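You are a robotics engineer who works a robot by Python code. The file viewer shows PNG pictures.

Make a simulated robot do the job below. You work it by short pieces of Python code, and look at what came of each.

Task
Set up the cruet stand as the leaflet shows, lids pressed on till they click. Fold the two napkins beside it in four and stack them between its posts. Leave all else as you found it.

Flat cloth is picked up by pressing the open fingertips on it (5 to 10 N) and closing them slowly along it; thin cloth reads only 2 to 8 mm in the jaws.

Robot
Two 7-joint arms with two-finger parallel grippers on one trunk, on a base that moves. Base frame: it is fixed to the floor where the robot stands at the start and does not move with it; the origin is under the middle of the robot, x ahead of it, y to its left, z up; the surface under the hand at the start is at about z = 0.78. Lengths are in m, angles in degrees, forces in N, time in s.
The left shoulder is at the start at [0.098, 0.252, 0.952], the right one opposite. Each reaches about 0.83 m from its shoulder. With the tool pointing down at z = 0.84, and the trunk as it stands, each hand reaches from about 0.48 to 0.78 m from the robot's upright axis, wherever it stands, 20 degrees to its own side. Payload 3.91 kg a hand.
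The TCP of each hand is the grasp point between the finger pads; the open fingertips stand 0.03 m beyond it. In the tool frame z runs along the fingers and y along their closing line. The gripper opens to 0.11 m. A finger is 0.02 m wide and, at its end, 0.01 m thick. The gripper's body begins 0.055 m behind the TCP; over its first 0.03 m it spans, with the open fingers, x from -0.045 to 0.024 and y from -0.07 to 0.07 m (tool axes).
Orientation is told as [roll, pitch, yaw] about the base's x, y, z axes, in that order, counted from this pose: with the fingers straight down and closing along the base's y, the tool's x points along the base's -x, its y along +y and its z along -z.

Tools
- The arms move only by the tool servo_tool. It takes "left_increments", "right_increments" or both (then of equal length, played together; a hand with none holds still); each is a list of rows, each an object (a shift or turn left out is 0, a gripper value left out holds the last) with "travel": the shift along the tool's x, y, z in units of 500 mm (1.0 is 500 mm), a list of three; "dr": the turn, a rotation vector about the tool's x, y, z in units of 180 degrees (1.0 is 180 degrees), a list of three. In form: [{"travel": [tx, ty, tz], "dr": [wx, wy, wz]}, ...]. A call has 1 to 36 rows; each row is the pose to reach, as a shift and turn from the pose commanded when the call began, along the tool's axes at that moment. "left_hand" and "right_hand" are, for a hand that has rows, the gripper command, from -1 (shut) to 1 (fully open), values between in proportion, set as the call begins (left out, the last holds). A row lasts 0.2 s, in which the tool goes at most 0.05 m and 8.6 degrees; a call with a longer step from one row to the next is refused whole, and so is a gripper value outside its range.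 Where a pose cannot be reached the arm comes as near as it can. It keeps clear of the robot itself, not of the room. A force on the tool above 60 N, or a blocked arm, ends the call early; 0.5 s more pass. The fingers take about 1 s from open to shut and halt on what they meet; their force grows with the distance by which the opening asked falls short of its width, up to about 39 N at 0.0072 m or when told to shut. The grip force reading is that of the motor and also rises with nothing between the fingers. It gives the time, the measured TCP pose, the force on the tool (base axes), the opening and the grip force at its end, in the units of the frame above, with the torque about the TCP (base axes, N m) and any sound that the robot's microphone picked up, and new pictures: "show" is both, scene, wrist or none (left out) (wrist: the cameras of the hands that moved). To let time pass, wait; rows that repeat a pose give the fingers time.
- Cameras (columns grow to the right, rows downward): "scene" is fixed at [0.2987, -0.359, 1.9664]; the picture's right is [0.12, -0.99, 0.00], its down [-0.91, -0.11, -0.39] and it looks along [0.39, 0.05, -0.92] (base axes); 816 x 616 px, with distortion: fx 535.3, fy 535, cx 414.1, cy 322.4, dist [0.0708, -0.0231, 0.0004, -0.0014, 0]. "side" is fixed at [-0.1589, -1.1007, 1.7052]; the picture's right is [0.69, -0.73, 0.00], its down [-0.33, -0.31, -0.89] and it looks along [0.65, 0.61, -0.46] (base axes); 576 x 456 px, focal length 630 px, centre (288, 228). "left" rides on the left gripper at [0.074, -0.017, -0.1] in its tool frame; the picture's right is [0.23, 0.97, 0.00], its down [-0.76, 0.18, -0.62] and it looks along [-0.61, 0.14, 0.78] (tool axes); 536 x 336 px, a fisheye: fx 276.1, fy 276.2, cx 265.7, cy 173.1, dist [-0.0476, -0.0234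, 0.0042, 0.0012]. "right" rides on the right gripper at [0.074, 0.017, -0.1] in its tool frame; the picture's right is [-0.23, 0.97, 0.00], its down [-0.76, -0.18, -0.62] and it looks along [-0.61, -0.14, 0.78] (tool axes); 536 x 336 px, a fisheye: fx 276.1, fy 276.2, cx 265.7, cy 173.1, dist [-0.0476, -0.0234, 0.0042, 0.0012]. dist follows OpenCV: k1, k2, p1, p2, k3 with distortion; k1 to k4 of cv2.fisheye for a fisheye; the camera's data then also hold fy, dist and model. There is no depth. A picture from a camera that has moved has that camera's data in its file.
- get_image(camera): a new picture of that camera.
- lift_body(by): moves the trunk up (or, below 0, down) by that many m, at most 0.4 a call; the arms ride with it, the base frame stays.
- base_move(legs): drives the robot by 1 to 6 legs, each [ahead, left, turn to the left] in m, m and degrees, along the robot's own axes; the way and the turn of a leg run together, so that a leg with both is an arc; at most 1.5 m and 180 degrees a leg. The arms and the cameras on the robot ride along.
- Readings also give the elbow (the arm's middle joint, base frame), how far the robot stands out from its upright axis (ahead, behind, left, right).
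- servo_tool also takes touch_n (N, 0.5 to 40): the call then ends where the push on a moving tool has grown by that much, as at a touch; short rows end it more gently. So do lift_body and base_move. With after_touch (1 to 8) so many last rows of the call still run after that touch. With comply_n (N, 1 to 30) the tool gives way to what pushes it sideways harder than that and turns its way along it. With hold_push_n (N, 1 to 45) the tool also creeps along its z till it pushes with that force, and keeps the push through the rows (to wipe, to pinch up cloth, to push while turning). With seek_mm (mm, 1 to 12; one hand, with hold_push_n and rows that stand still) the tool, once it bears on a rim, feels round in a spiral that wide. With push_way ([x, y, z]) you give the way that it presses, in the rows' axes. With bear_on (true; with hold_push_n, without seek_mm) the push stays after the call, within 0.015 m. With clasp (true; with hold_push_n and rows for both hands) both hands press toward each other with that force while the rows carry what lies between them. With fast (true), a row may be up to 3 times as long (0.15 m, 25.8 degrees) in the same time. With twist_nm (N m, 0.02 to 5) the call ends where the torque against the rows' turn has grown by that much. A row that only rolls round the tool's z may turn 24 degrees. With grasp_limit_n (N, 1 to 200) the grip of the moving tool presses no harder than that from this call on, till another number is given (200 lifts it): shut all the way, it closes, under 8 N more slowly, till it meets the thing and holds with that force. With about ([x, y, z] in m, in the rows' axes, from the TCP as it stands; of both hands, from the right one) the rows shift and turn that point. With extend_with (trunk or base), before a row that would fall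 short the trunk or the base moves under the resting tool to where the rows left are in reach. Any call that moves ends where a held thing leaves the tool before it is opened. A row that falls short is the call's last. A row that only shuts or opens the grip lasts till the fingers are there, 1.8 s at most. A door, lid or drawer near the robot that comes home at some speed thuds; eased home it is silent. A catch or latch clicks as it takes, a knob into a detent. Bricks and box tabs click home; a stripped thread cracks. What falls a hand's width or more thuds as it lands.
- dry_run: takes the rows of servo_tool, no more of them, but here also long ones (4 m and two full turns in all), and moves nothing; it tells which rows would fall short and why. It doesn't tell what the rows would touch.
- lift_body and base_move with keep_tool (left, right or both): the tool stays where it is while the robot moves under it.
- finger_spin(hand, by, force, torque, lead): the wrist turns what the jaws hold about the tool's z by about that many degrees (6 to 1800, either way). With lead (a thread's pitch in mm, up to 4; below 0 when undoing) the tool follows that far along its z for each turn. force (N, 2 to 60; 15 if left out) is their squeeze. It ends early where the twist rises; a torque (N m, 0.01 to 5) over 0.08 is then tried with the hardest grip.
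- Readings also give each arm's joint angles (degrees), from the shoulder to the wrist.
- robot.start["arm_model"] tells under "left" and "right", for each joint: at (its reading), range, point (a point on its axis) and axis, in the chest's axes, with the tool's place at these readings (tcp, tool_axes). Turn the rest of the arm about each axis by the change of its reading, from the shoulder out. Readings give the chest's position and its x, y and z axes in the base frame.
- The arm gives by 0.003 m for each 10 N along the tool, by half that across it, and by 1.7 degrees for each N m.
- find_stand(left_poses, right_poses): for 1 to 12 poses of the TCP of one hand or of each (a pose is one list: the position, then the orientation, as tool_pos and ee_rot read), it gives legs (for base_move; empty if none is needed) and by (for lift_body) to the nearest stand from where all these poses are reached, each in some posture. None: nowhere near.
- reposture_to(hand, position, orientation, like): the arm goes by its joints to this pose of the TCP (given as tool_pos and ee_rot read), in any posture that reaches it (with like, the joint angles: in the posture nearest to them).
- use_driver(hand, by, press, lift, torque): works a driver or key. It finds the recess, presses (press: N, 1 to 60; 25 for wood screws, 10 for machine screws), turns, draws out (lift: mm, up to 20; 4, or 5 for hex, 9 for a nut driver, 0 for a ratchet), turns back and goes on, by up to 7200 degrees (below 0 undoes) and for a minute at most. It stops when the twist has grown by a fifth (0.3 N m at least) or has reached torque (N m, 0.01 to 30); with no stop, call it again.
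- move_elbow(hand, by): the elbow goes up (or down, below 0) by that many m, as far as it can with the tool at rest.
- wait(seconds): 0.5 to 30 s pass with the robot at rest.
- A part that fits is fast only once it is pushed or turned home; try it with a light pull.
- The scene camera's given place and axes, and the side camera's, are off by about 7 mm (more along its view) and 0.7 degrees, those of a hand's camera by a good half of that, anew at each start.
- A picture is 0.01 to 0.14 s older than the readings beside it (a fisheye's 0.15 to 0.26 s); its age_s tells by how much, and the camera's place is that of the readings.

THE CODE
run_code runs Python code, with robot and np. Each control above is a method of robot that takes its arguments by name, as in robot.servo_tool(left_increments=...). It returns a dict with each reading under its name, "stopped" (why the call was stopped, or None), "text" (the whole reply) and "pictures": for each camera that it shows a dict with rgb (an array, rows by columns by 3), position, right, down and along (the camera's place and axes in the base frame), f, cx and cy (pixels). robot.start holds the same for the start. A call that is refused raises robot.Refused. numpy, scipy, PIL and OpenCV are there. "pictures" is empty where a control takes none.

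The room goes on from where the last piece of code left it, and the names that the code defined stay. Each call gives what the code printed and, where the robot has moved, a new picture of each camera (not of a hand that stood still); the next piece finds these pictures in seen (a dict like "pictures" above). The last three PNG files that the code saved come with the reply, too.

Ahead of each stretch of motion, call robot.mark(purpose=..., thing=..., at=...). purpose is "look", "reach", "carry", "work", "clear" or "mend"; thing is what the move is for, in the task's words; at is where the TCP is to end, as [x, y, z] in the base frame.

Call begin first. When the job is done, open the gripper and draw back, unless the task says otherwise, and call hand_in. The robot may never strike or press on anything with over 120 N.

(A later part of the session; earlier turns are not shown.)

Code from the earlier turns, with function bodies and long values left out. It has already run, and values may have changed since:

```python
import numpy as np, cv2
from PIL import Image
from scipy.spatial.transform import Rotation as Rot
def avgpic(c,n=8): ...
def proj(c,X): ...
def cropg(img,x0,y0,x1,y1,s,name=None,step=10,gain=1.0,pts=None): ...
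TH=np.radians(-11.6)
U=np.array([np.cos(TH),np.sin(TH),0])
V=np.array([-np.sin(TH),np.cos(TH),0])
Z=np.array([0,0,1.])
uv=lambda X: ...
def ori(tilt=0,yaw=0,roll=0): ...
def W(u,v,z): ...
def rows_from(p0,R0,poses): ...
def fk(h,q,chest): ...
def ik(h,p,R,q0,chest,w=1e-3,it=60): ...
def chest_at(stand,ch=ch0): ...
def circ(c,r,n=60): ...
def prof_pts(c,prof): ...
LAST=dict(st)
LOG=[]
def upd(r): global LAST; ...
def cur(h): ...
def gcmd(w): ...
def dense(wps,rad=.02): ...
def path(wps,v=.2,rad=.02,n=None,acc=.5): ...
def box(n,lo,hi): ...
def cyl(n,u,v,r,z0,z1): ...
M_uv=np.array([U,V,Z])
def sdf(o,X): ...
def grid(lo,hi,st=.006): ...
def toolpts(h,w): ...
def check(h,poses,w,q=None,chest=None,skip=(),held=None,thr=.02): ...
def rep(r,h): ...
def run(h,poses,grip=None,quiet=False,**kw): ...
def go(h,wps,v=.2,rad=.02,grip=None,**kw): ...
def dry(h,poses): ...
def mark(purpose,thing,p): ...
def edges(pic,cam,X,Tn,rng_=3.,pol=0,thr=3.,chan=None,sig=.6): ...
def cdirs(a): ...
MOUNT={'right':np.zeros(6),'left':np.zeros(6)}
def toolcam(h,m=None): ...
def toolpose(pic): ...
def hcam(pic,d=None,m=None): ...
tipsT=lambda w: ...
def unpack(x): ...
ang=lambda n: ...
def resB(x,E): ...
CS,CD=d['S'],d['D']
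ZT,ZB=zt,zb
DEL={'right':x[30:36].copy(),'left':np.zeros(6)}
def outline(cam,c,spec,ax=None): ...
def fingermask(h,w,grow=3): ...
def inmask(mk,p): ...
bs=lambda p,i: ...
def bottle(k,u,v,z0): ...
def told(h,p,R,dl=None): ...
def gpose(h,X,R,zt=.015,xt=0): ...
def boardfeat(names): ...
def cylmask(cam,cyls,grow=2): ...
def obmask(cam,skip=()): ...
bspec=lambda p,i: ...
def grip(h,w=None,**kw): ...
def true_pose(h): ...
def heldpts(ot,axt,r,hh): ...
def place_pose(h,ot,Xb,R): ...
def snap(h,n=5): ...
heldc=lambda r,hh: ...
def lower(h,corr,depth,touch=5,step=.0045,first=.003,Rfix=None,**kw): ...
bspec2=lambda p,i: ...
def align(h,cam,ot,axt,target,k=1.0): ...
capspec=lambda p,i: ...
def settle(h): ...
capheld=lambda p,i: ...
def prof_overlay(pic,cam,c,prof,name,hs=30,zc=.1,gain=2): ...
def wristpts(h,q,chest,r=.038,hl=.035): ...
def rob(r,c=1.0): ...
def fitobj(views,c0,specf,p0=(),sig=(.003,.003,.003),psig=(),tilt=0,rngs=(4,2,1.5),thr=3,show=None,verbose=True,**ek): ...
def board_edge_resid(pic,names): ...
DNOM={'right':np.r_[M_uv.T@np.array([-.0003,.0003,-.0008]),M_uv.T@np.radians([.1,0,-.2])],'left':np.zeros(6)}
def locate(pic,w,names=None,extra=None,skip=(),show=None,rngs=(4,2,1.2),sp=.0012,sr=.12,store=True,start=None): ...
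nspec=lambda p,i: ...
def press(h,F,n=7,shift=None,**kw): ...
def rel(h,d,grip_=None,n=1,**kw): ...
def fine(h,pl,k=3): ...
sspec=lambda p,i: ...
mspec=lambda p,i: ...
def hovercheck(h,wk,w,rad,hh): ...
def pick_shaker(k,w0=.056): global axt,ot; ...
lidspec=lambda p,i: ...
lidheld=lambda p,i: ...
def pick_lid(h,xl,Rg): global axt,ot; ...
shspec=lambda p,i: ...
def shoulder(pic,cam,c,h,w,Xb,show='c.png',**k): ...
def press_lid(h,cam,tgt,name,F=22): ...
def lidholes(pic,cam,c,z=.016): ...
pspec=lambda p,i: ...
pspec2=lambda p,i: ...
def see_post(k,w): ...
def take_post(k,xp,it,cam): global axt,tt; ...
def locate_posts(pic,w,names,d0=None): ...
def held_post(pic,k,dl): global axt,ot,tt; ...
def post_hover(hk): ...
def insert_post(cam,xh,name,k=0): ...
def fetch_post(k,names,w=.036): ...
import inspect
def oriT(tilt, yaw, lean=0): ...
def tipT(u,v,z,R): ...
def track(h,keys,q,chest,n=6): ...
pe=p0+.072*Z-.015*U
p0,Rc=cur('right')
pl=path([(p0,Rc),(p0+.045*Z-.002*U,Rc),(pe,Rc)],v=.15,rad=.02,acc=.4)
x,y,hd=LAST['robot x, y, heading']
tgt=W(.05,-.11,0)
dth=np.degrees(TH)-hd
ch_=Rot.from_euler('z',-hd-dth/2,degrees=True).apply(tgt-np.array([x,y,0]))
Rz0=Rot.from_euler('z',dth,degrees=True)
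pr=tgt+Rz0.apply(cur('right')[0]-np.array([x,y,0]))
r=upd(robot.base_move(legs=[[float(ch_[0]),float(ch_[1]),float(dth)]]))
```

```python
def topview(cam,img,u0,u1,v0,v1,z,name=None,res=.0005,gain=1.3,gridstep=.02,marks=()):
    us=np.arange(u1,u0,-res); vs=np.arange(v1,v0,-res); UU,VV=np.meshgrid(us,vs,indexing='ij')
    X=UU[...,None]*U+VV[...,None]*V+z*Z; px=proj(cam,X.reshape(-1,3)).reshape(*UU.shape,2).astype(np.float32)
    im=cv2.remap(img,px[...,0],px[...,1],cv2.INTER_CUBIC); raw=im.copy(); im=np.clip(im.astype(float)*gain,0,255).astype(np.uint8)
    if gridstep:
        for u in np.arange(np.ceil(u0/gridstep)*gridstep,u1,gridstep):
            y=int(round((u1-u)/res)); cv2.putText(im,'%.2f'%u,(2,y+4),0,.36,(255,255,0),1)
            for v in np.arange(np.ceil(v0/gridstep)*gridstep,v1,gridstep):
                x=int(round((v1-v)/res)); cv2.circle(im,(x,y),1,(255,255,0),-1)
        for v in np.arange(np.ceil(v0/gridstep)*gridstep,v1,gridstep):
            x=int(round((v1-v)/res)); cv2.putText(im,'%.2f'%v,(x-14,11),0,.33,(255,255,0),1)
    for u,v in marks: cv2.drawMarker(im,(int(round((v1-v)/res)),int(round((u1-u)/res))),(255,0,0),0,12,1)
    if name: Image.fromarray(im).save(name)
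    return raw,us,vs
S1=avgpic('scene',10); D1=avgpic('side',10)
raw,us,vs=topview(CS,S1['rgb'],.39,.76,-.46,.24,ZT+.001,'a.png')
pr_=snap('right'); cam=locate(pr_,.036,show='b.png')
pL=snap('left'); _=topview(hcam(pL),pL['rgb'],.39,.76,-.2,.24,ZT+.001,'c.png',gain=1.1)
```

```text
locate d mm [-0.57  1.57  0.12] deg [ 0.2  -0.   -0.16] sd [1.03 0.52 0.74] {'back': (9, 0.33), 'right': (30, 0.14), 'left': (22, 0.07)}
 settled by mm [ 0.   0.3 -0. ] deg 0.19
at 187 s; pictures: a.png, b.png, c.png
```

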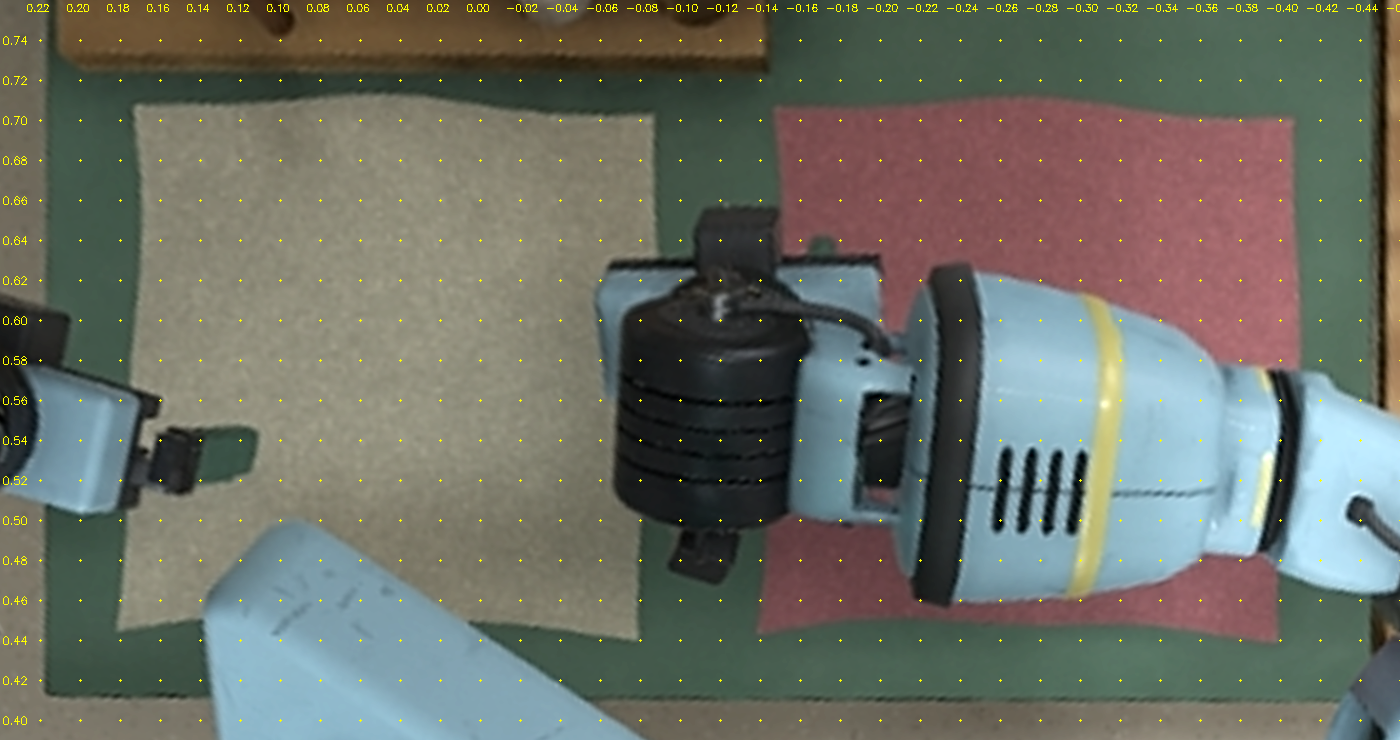

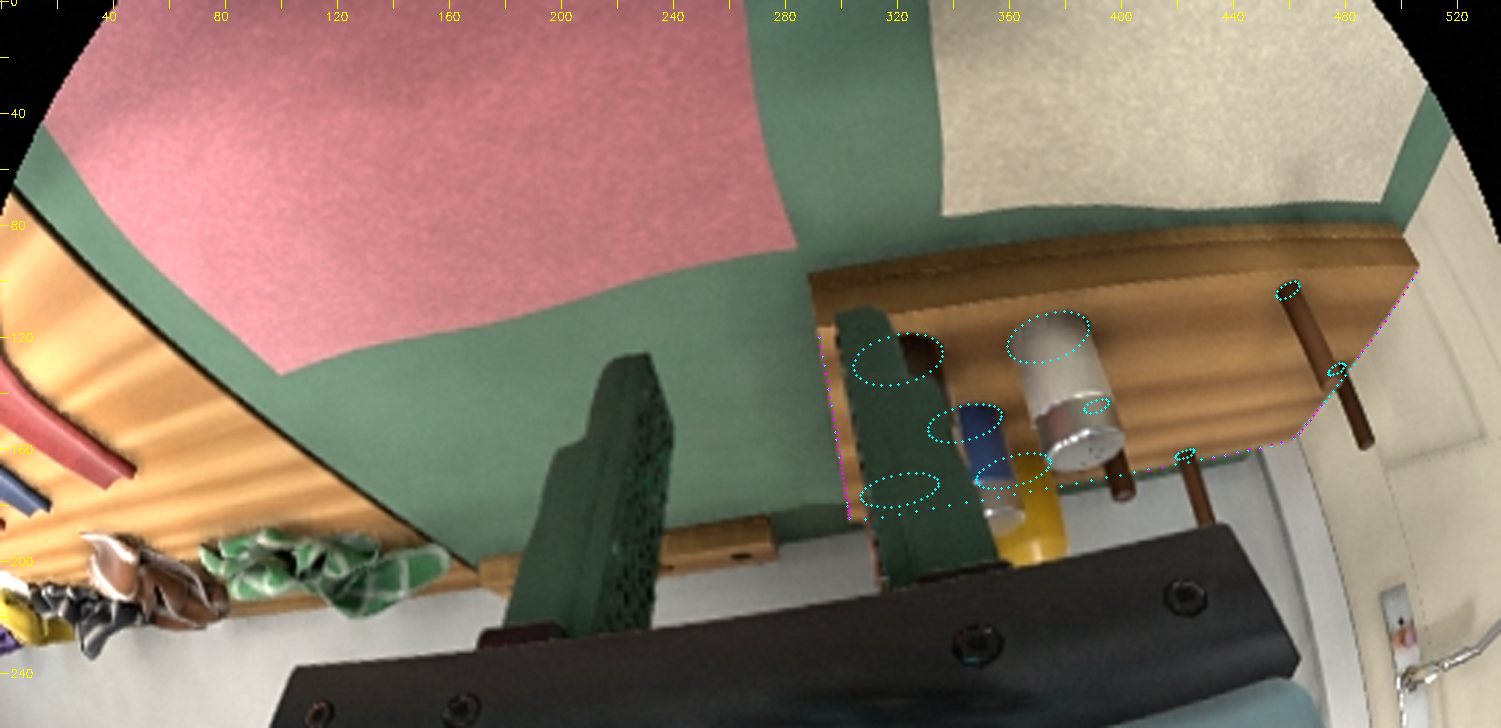

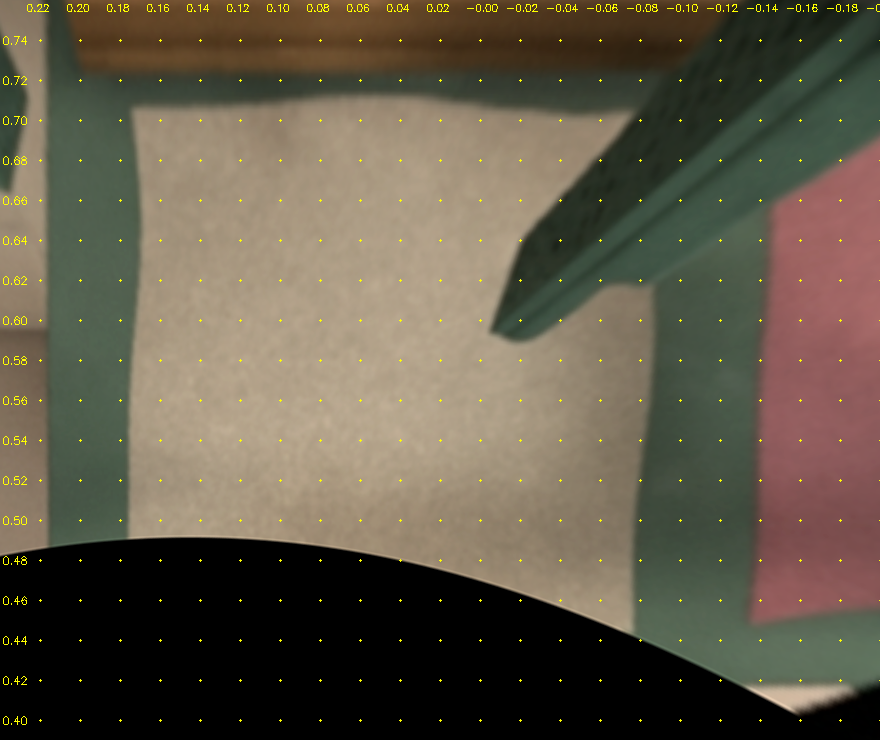

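```python
def run2(plL,plR,gl=None,gr=None,dry_=False,**kw):
    a={'left_increments':rows_from(*cur('left'),plL),'right_increments':rows_from(*cur('right'),plR)}
    if dry_: print(robot.dry_run(**a)['text']); return
    if gl is not None: a['left_hand']=gl
    if gr is not None: a['right_hand']=gr
    r=upd(robot.servo_tool(**a,**kw)); LOG.append({k:v for k,v in r.items() if k!='pictures'}); rep(r,'left'); rep(r,'right'); return r
def path2(wL,wR,**kw):
    n=max(len(path(wL,**kw)),len(path(wR,**kw))); return path(wL,n=n,**kw),path(wR,n=n,**kw)
def tip(h,u,v,z,R): return told(h,W(u,v,z)-.03*R[:,2],R)
def gap2(plL,plR,w):
    tl,tr=toolpts('left',w),toolpts('right',w); best=(9,)
    for i,((pl_,Rl),(pr,Rr)) in enumerate(zip(plL,plR)):
        for a,(A,ra) in tl.items():
            for b,(B,rb) in tr.items():
                A_=(A@Rl.T+pl_)[::1 if len(A)<10 else 5]; B_=(B@Rr.T+pr)[::1 if len(B)<10 else 5]
                d=(np.linalg.norm(A_[:,None]-B_[None],axis=2)-np.reshape(ra,(-1,1))-np.reshape(rb,(1,-1))).min()
                if d<best[0]: best=(round(d,3),a,b,i)
    print(' hands gap',best)
DEL['right']=np.array([-.0003,.001,0,.002,0,-.003])
print(M_uv@DEL['right'][:3])
R90=oriT(0,88.6); A=(.580,.143); B=(.575,-.057)
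hL=tip('left',*A,ZT+.009,R90); hR=tip('right',*B,ZT+.009,R90)
plL,plR=path2([cur('left'),(hL[0]+.03*Z,hL[1]),hL],[cur('right'),(hR[0]+.03*Z,hR[1]),hR],v=.2,rad=.03,acc=.4)
print(len(plL)); qL=check('left',fine('left',plL),.05); qR=check('right',fine('right',plR),.05); gap2(plL,plR,.05); run2(plL,plR,dry_=True)
def foldkeys(h,P,yaw,dv=0,ut=.685,ue=.545):
    u,v=P; du=u-.5775
    return [tip(h,u,v,ZT+.002,oriT(0,yaw)),tip(h,u+.02,v,ZT+.06,oriT(0,yaw)),tip(h,ut+du,v+dv,ZT+.135,oriT(10,yaw)),tip(h,ut+du-.03,v+dv,ZT+.10,oriT(14,yaw)),tip(h,ue+du,v+dv,ZT+.012,oriT(25,yaw))]
fL,fR=path2(foldkeys('left',A,88.6),foldkeys('right',B,88.6),v=.12,rad=.01,acc=.3)
check('left',fL,.005,q=qL); check('right',fR,.005,q=qR); run2(plL[1::2]+fL[1::2],plR[1::2]+fR[1::2],dry_=True)
```

```text
[-0.0005  0.0009  0.    ]
19
 check n=57 ikerr 0.0001 q [137.  50. -93. 106. -83.  93. -35.] | fing-table 0.009@56
 check n=57 ikerr 0.0000 q [132.   4. -86.  82.  94. -95. -10.] | fing-table 0.009@56
 hands gap (np.float64(0.051), 'cam', 'body', 16)
every row is in reach
 check n=17 ikerr 0.0000 q [ 138.   62.  -94.  134. -107.   83.  -18.] | fing-table 0.006@16
 check n=17 ikerr 0.0001 q [138.   6. -93. 108.  74. -91.  13.] | fing-table 0.006@16
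every row is in reach
at 187 s; pictures: scene, side
```

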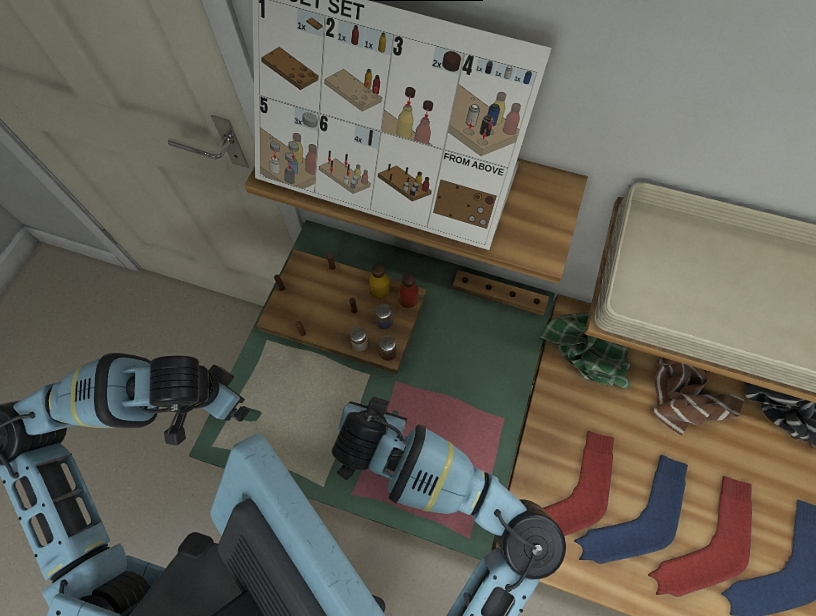

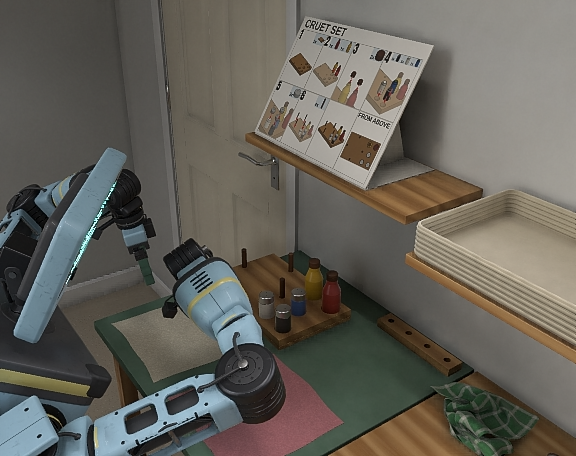

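```python
mark('reach','beige napkin',hR[0]); r=run2(plL,plR,gcmd(.05),gcmd(.05))
upd(robot.wait(seconds=.5)); pL=snap('left'); pR=snap('right')
_=topview(hcam(pL),pL['rgb'],.39,.78,-.12,.24,ZT+.001,'a.png',gain=1.2); _=topview(hcam(pR,DEL['right']),pR['rgb'],.39,.78,-.2,.24,ZT+.001,'b.png',gain=1.8)
```

```text
left t 191.1 stop None uvz [0.5794 0.1423 0.8187] rpy [ 0.  -0.2 88.4] F [-0.2 -0.2  0.1] Tq [ 0.02 -0.02  0.03] w 0.0502 g 0.2 q [137.2, 49.8, -92.6, 106.0, -83.2, 92.7, -35.5] el [0.383 0.38  0.991]
    {"left joints allow a turn about the tool's z of": [130.0, -210.0], "right joints allow a turn about the tool's z of": [180.0, -160.0], 'stops so far': 1}
right t 191.1 stop None uvz [ 0.575  -0.0583  0.818 ] rpy [-0.   0.2 88.6] F [0.  0.  0.3] Tq [ 0.   -0.01  0.  ] w 0.0498 g 0.1 q [132.1, 3.8, -85.9, 81.7, 93.2, -95.1, -10.3] el [ 0.483 -0.351  0.98 ]
    {"left joints allow a turn about the tool's z of": [130.0, -210.0], "right joints allow a turn about the tool's z of": [180.0, -160.0], 'stops so far': 1}
 settled by mm [ 0.9 -0.5  0.2] deg 0.2
 settled by mm [-0.5  0.4 -0. ] deg 0.06
at 192 s; pictures: scene, right, left, side, a.png, b.png
```

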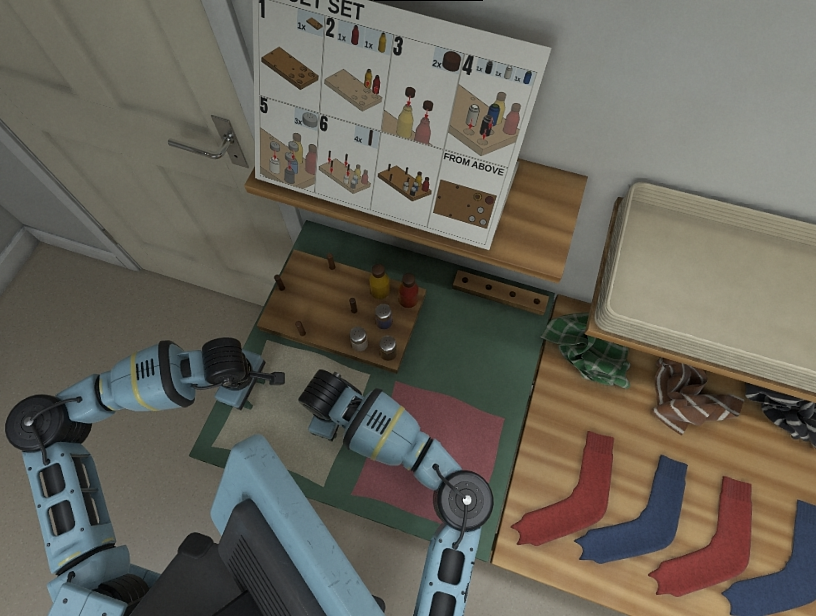

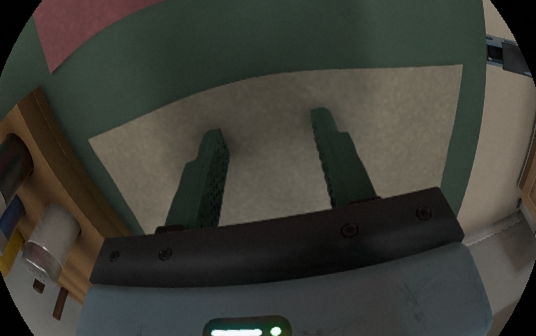

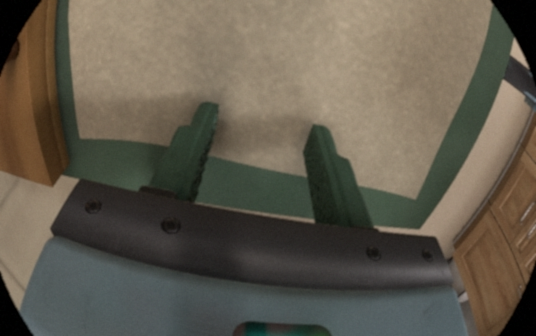

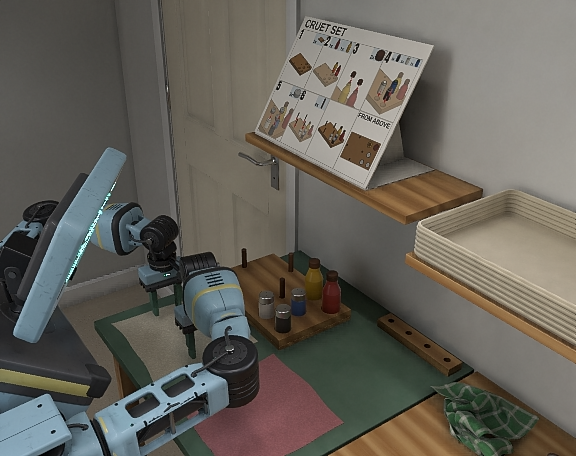

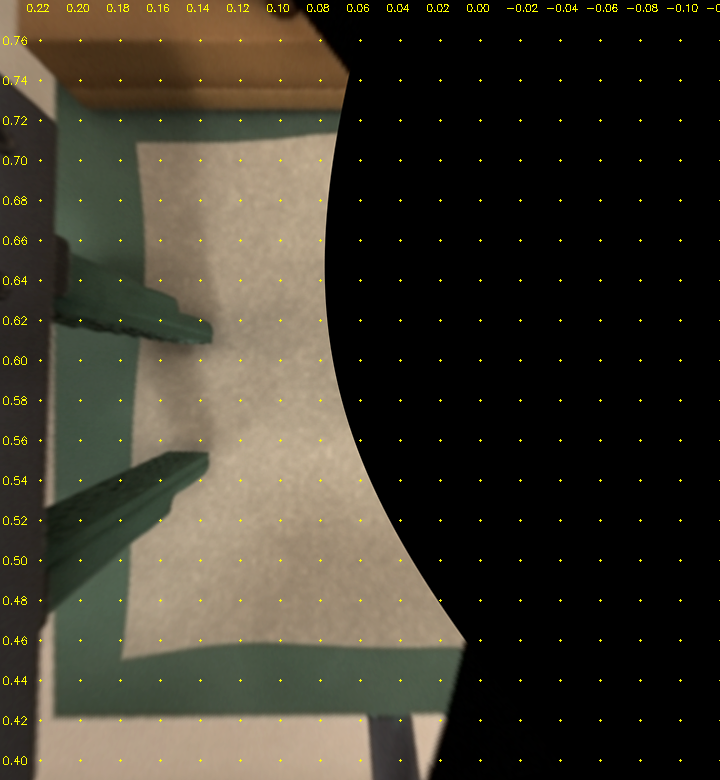

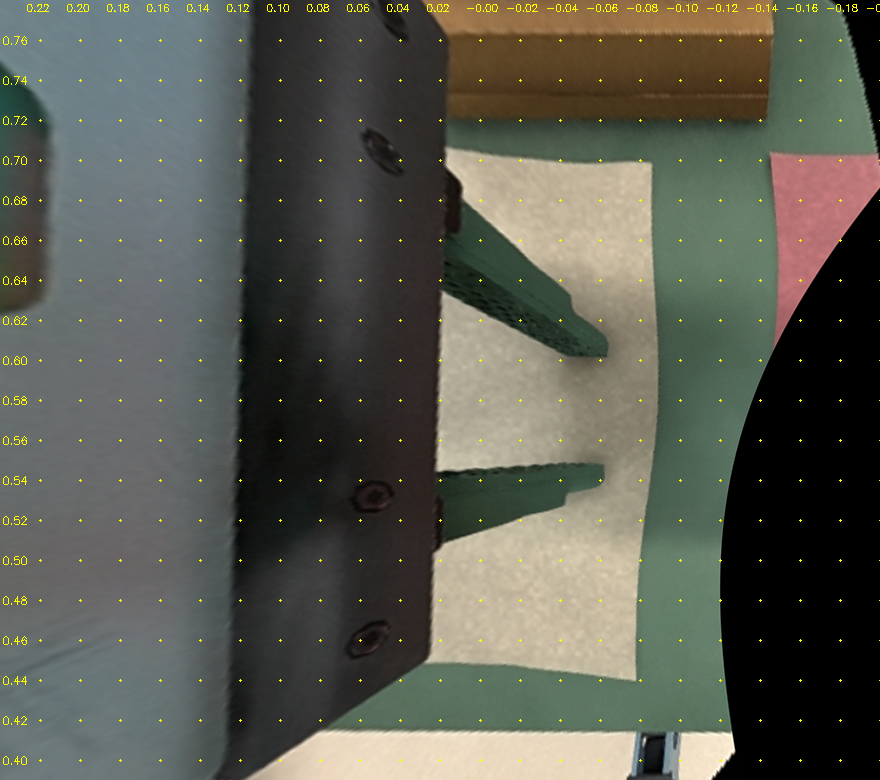

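```python
def sh(h,d): return [float(a) for a in cur(h)[1].T@np.array(d)/.5]
def still2(n,dl=np.zeros(3),dr=np.zeros(3),**kw):
    r=upd(robot.servo_tool(left_increments=[{'travel':sh('left',dl)}]*n,right_increments=[{'travel':sh('right',dr)}]*n,**kw)); rep(r,'left'); rep(r,'right'); return r
mark('reach','beige napkin',cur('right')[0]-.009*Z)
r=still2(6,dl=-.003*Z+.0005*U,dr=-.003*Z-.001*U,hold_push_n=7)
print(r['text'][:1500])
```

```text
left t 192.9 stop None uvz [0.5802 0.1424 0.8098] rpy [ 0.  -0.2 88.4] F [-0.2  0.7  6.2] Tq [ 0.01 -0.02  0.01] w 0.0502 g 0.3 q [136.2, 49.8, -92.8, 106.0, -84.2, 91.9, -35.6] el [0.384 0.38  0.987]
    {'left_mean force': [-0.03, 0.58, 5.53], 'right_mean force': [0.25, -0.17, 5.65], "left joints allow a turn about the tool's z of": [130.0, -210.0], "right joints allow a turn about the tool's z of": [180.0, -160.0], 'stops so far': 1}
right t 192.9 stop None uvz [ 0.574  -0.0583  0.8109] rpy [-0.2  0.2 88.6] F [ 0.3 -0.3  7. ] Tq [-0.05 -0.07  0.01] w 0.0498 g 0.2 q [131.3, 3.9, -86.2, 82.2, 92.4, -94.6, -10.0] el [ 0.485 -0.352  0.976]
    {'left_mean force': [-0.03, 0.58, 5.53], 'right_mean force': [0.25, -0.17, 5.65], "left joints allow a turn about the tool's z of": [130.0, -210.0], "right joints allow a turn about the tool's z of": [180.0, -160.0], 'stops so far': 1}
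time_s: 192.9
left_tool_pos: [0.597, 0.0228, 0.8098]
left_ee_rot: [0.0, -0.2, 76.8]
left_contact_force: [-0.1, 0.7, 6.2]
left_mean force: [-0.03, 0.58, 5.53]
left_torque: [0.01, -0.02, 0.01]
left_width: 0.0502
left_finger_force: 0.3
left_joint angles: [136.2, 49.8, -92.8, 106.0, -84.2, 91.9, -35.6]
left_elbow: [0.4527, 0.2951, 0.9871]
right_tool_pos: [0.5506, -0.1725, 0.8109]
right_ee_rot: [-0.2, 0.2, 77.0]
right_contact_force: [0.2, -0.3, 7.0]
right_mean force: [0.25, -0.17, 5.65]
right_torque: [-0.06, -0.06, 0.01]
right_width: 0.0498
right_finger_force: 0.2
right_joint angles: [131.3, 3.9, -86.2, 82.2, 92.4, -94.6, -10.0]
right_elbow: [0.4041, -0.4421, 0.9761]
left joints allow a turn about the tool's z of: [130.0, -210.0]
right joints allow a turn about the tool's z of: [180.0, -160.0]
trunk travel left (down, up): [-0.214, 0.301]
robot x, y, heading: [0.0303, -0.1174, -11.6]
stands out: [0.58, 0.32, 0.55, 0.32]
chest position: [0.1091, -0.1329, 0.9676]
chest axes: [[0.771, -0.1559, -0.6174], [0.1984, 0.9801, 0.0002], [0.6051, -0.1226, 0.7866]]
stops so far: 1
at 193 s; pictures: scene, right, left, side
```

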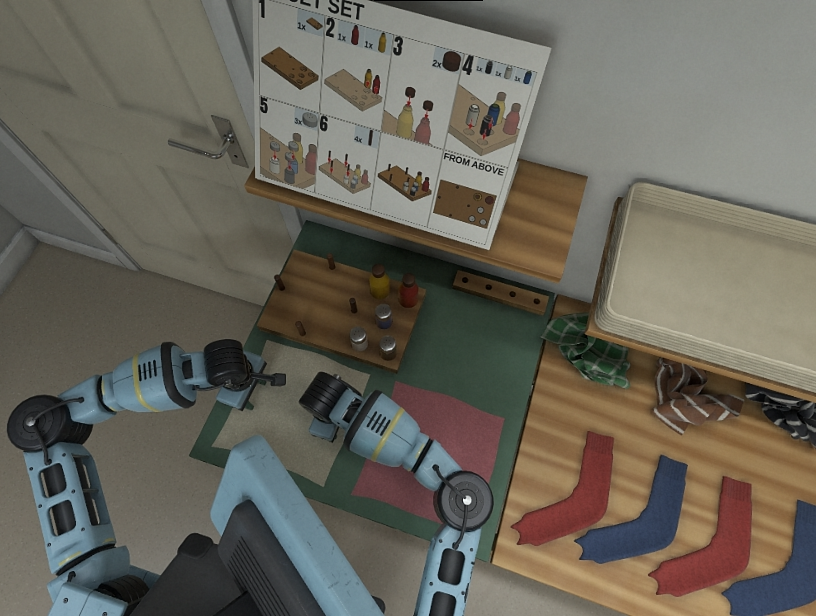

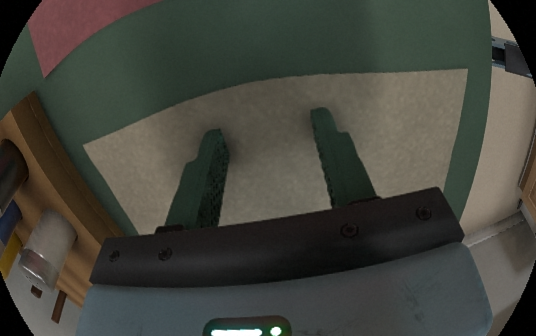

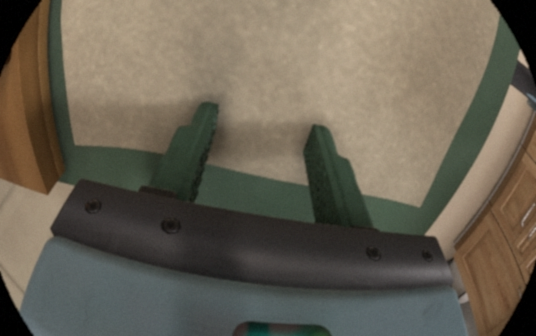

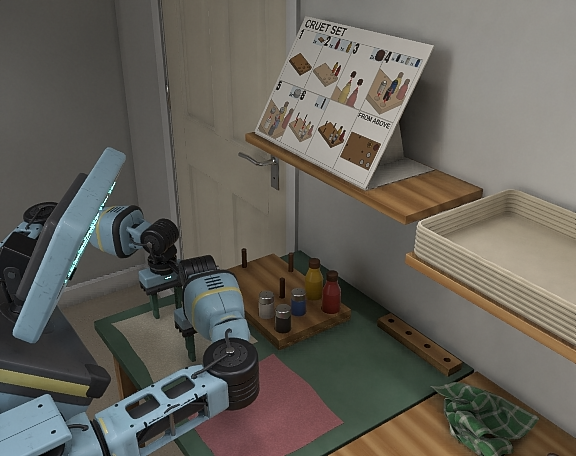

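```python
mark('work','beige napkin',cur('right')[0])
r=still2(8,left_hand=-1,right_hand=-1,hold_push_n=7,grasp_limit_n=25)
pL=snap('left'); pR=snap('right')
cropg(pL['rgb'],100,0,460,230,4,'a.png',step=20,gain=1.2); _=cropg(pR['rgb'],100,0,460,230,4,'b.png',step=20,gain=2)
```

```text
left t 196.5 stop None uvz [0.5809 0.1422 0.8099] rpy [-0.4  0.2 88.3] F [ 2.6 -0.5  7.6] Tq [-0.02 -0.06  0.02] w 0.002 g 23.7 q [136.0, 50.0, -92.5, 106.1, -84.4, 91.6, -35.7] el [0.383 0.381 0.986]
    {'left_mean force': [1.69, -1.24, 7.01], 'right_mean force': [0.55, 0.56, 7.0], "left joints allow a turn about the tool's z of": [130.0, -210.0], "right joints allow a turn about the tool's z of": [180.0, -160.0], 'stops so far': 1}
right t 196.5 stop None uvz [ 0.5744 -0.0578  0.8109] rpy [ 0.1  0.  88.9] F [0.  0.  6.6] Tq [-0.01 -0.08  0.03] w 0.002 g 23.4 q [131.1, 3.8, -85.9, 81.9, 92.4, -94.7, -10.4] el [ 0.485 -0.352  0.975]
    {'left_mean force': [1.69, -1.24, 7.01], 'right_mean force': [0.55, 0.56, 7.0], "left joints allow a turn about the tool's z of": [130.0, -210.0], "right joints allow a turn about the tool's z of": [180.0, -160.0], 'stops so far': 1}
 settled by mm [ 0.8 -0.7  0.3] deg 0.22
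 settled by mm [-0.9  0.4 -0.2] deg 0.06
at 197 s; pictures: scene, right, left, side, a.png, b.png
```

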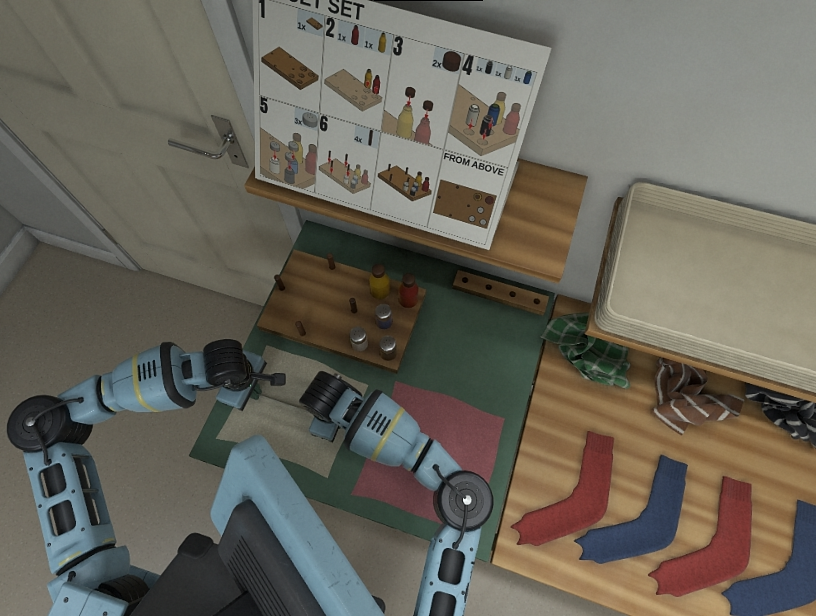

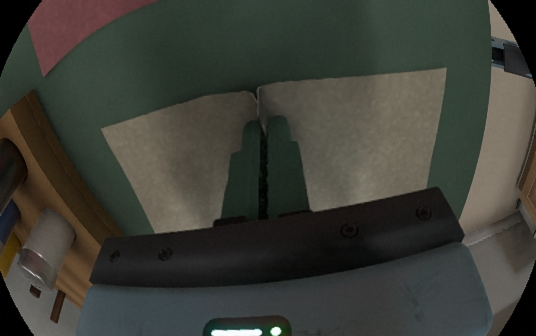

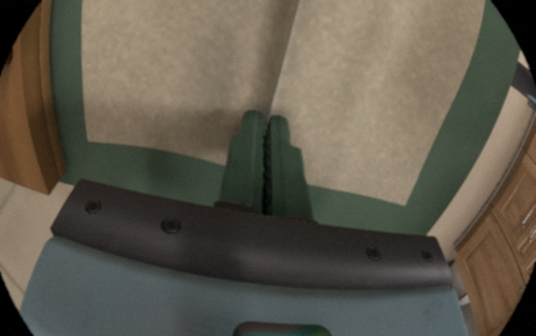

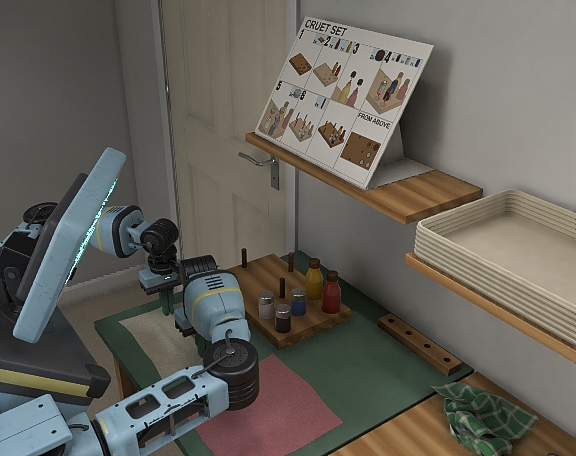

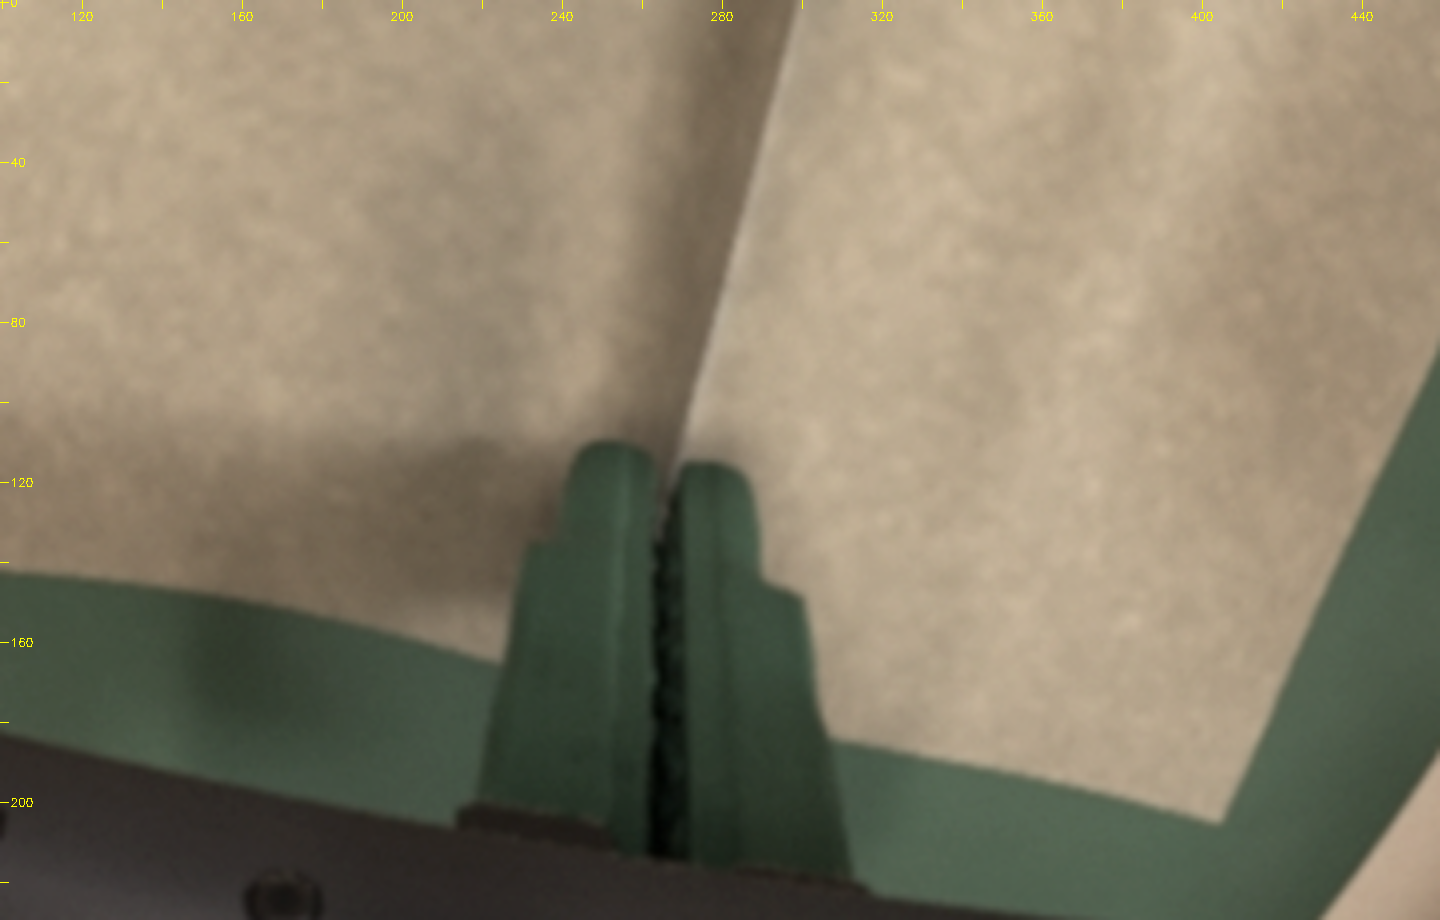

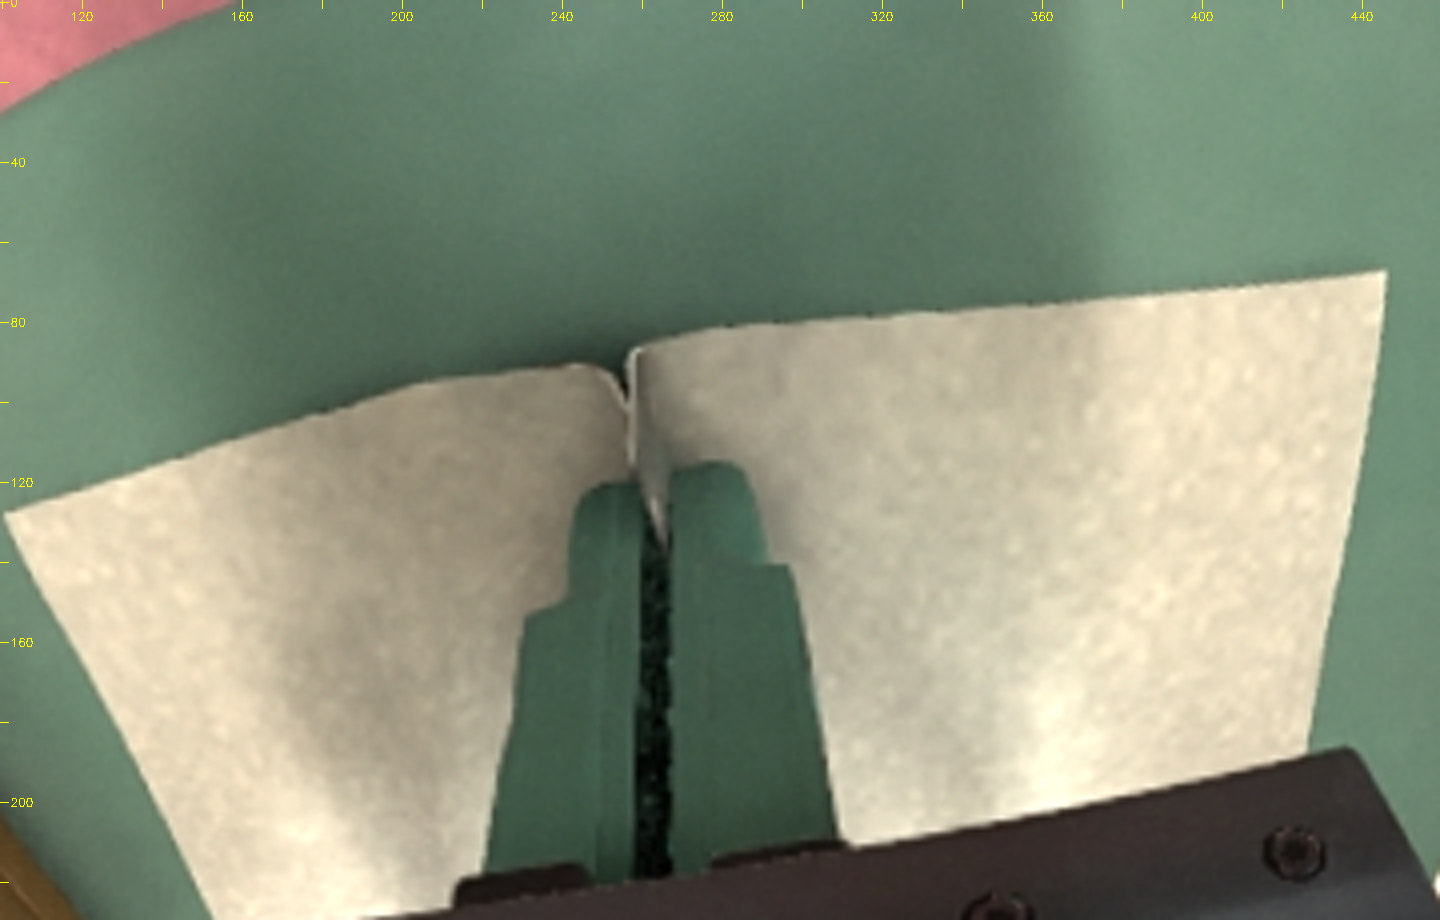

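```python
_=topview(hcam(pL),pL['rgb'],.39,.78,-.02,.24,ZT+.001,'a.png',gain=1.2); _=topview(hcam(pR,DEL['right']),pR['rgb'],.39,.78,-.2,.06,ZT+.001,'b.png',gain=1.8)
S1=avgpic('scene',6); _=topview(CS,S1['rgb'],.39,.76,-.2,.24,ZT+.001,'c.png')
print(uv(cur('left')[0]),uv(cur('right')[0]))
```

```text
[0.5817 0.1415 0.8102] [ 0.5735 -0.0574  0.8107]
at 197 s; pictures: a.png, b.png, c.png
```

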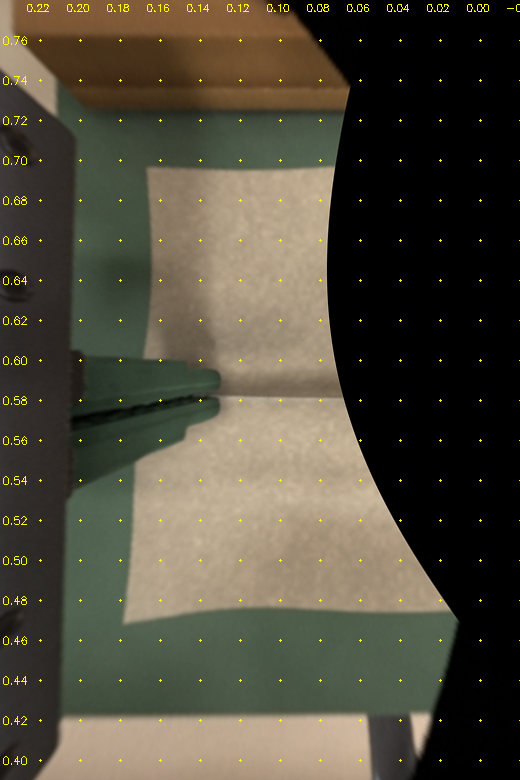

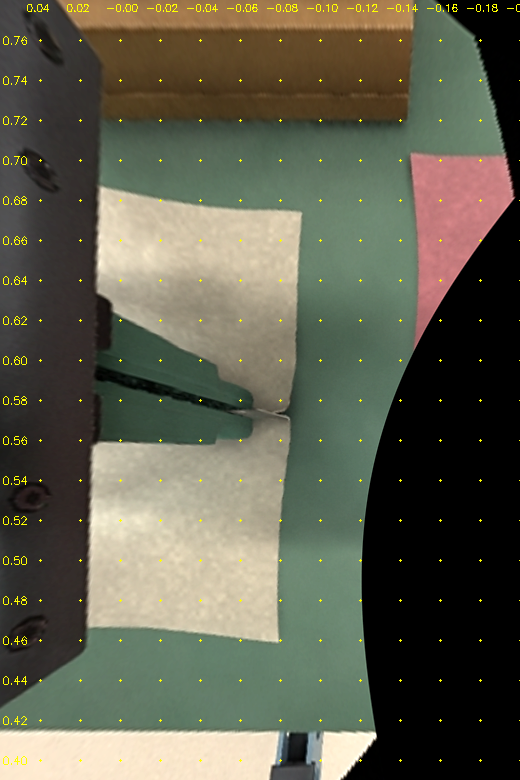

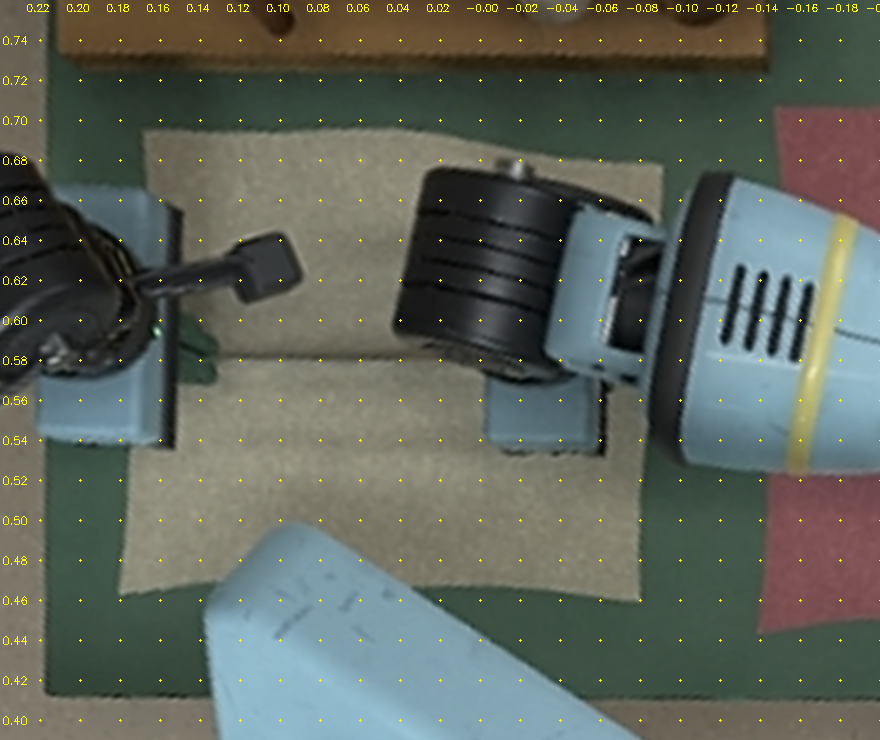

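```python
def keys_rel(h,steps):
    # steps: (du,dv,tip height over the table,tilt) from the pinch of this hand
    P=PIN[h]; return [tip(h,P[0]+du,P[1]+dv,ZT+z,oriT(t,PIN['yaw'])) for du,dv,z,t in steps]
def tipnow(h):
    p,R=cur(h); return uv(p+DEL[h][:3]+.03*R[:,2])
PIN={'left':tipnow('left'),'right':tipnow('right'),'yaw':88.6}; print(PIN)
up=[(.012,0,.05,0),(.085,0,.128,6),(.105,0,.132,8)]
plL,plR=path2([cur('left')]+keys_rel('left',up),[cur('right')]+keys_rel('right',up),v=.12,rad=.02,acc=.25)
print(len(plL)); check('left',plL,.005); check('right',plR,.005)
mark('work','beige napkin',plR[-1][0]); r=run2(plL,plR)
upd(robot.wait(seconds=.5)); pL=snap('left'); pR=snap('right'); D1=avgpic('side',6)
_=cropg(D1['rgb'],90,220,330,400,5,'a.png',step=20,gain=1.5)
```

```text
{'left': array([0.5818, 0.1415, 0.7802]), 'right': array([ 0.5729, -0.0565,  0.7807]), 'yaw': 88.6}
10
 check n=10 ikerr 0.0000 q [146.  37. -88.  78. -84.  99. -50.] | fing-table 0.005@0
 check n=10 ikerr 0.0001 q [ 144.   -7.  -83.   49.   92. -100.  -33.] | fing-table 0.006@0
left t 198.9 stop None uvz [0.682  0.1416 0.9362] rpy [-7.7 -0.3 88.7] F [-0.1 -1.8 -0.3] Tq [-0.02 -0.01  0.02] w 0.002 g 23.7 q [145.7, 36.9, -88.3, 78.2, -83.9, 99.0, -49.6] el [0.42  0.321 1.041]
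    {"left joints allow a turn about the tool's z of": [120.0, -220.0], "right joints allow a turn about the tool's z of": [200.0, -140.0], 'stops so far': 1}
right t 198.9 stop None uvz [ 0.6741 -0.0577  0.9374] rpy [-8.3 -0.  88.7] F [-0.5  1.6  0.1] Tq [ 0.01 -0.06  0.01] w 0.002 g 24.2 q [143.1, -6.2, -81.1, 50.0, 89.7, -100.6, -31.9] el [ 0.466 -0.293  1.043]
    {"left joints allow a turn about the tool's z of": [120.0, -220.0], "right joints allow a turn about the tool's z of": [200.0, -140.0], 'stops so far': 1}
 settled by mm [ 0.7 -0.6  0.4] deg 0.2
 settled by mm [-0.5  0.4 -0.1] deg 0.16
at 200 s; pictures: scene, right, left, side, a.png
```

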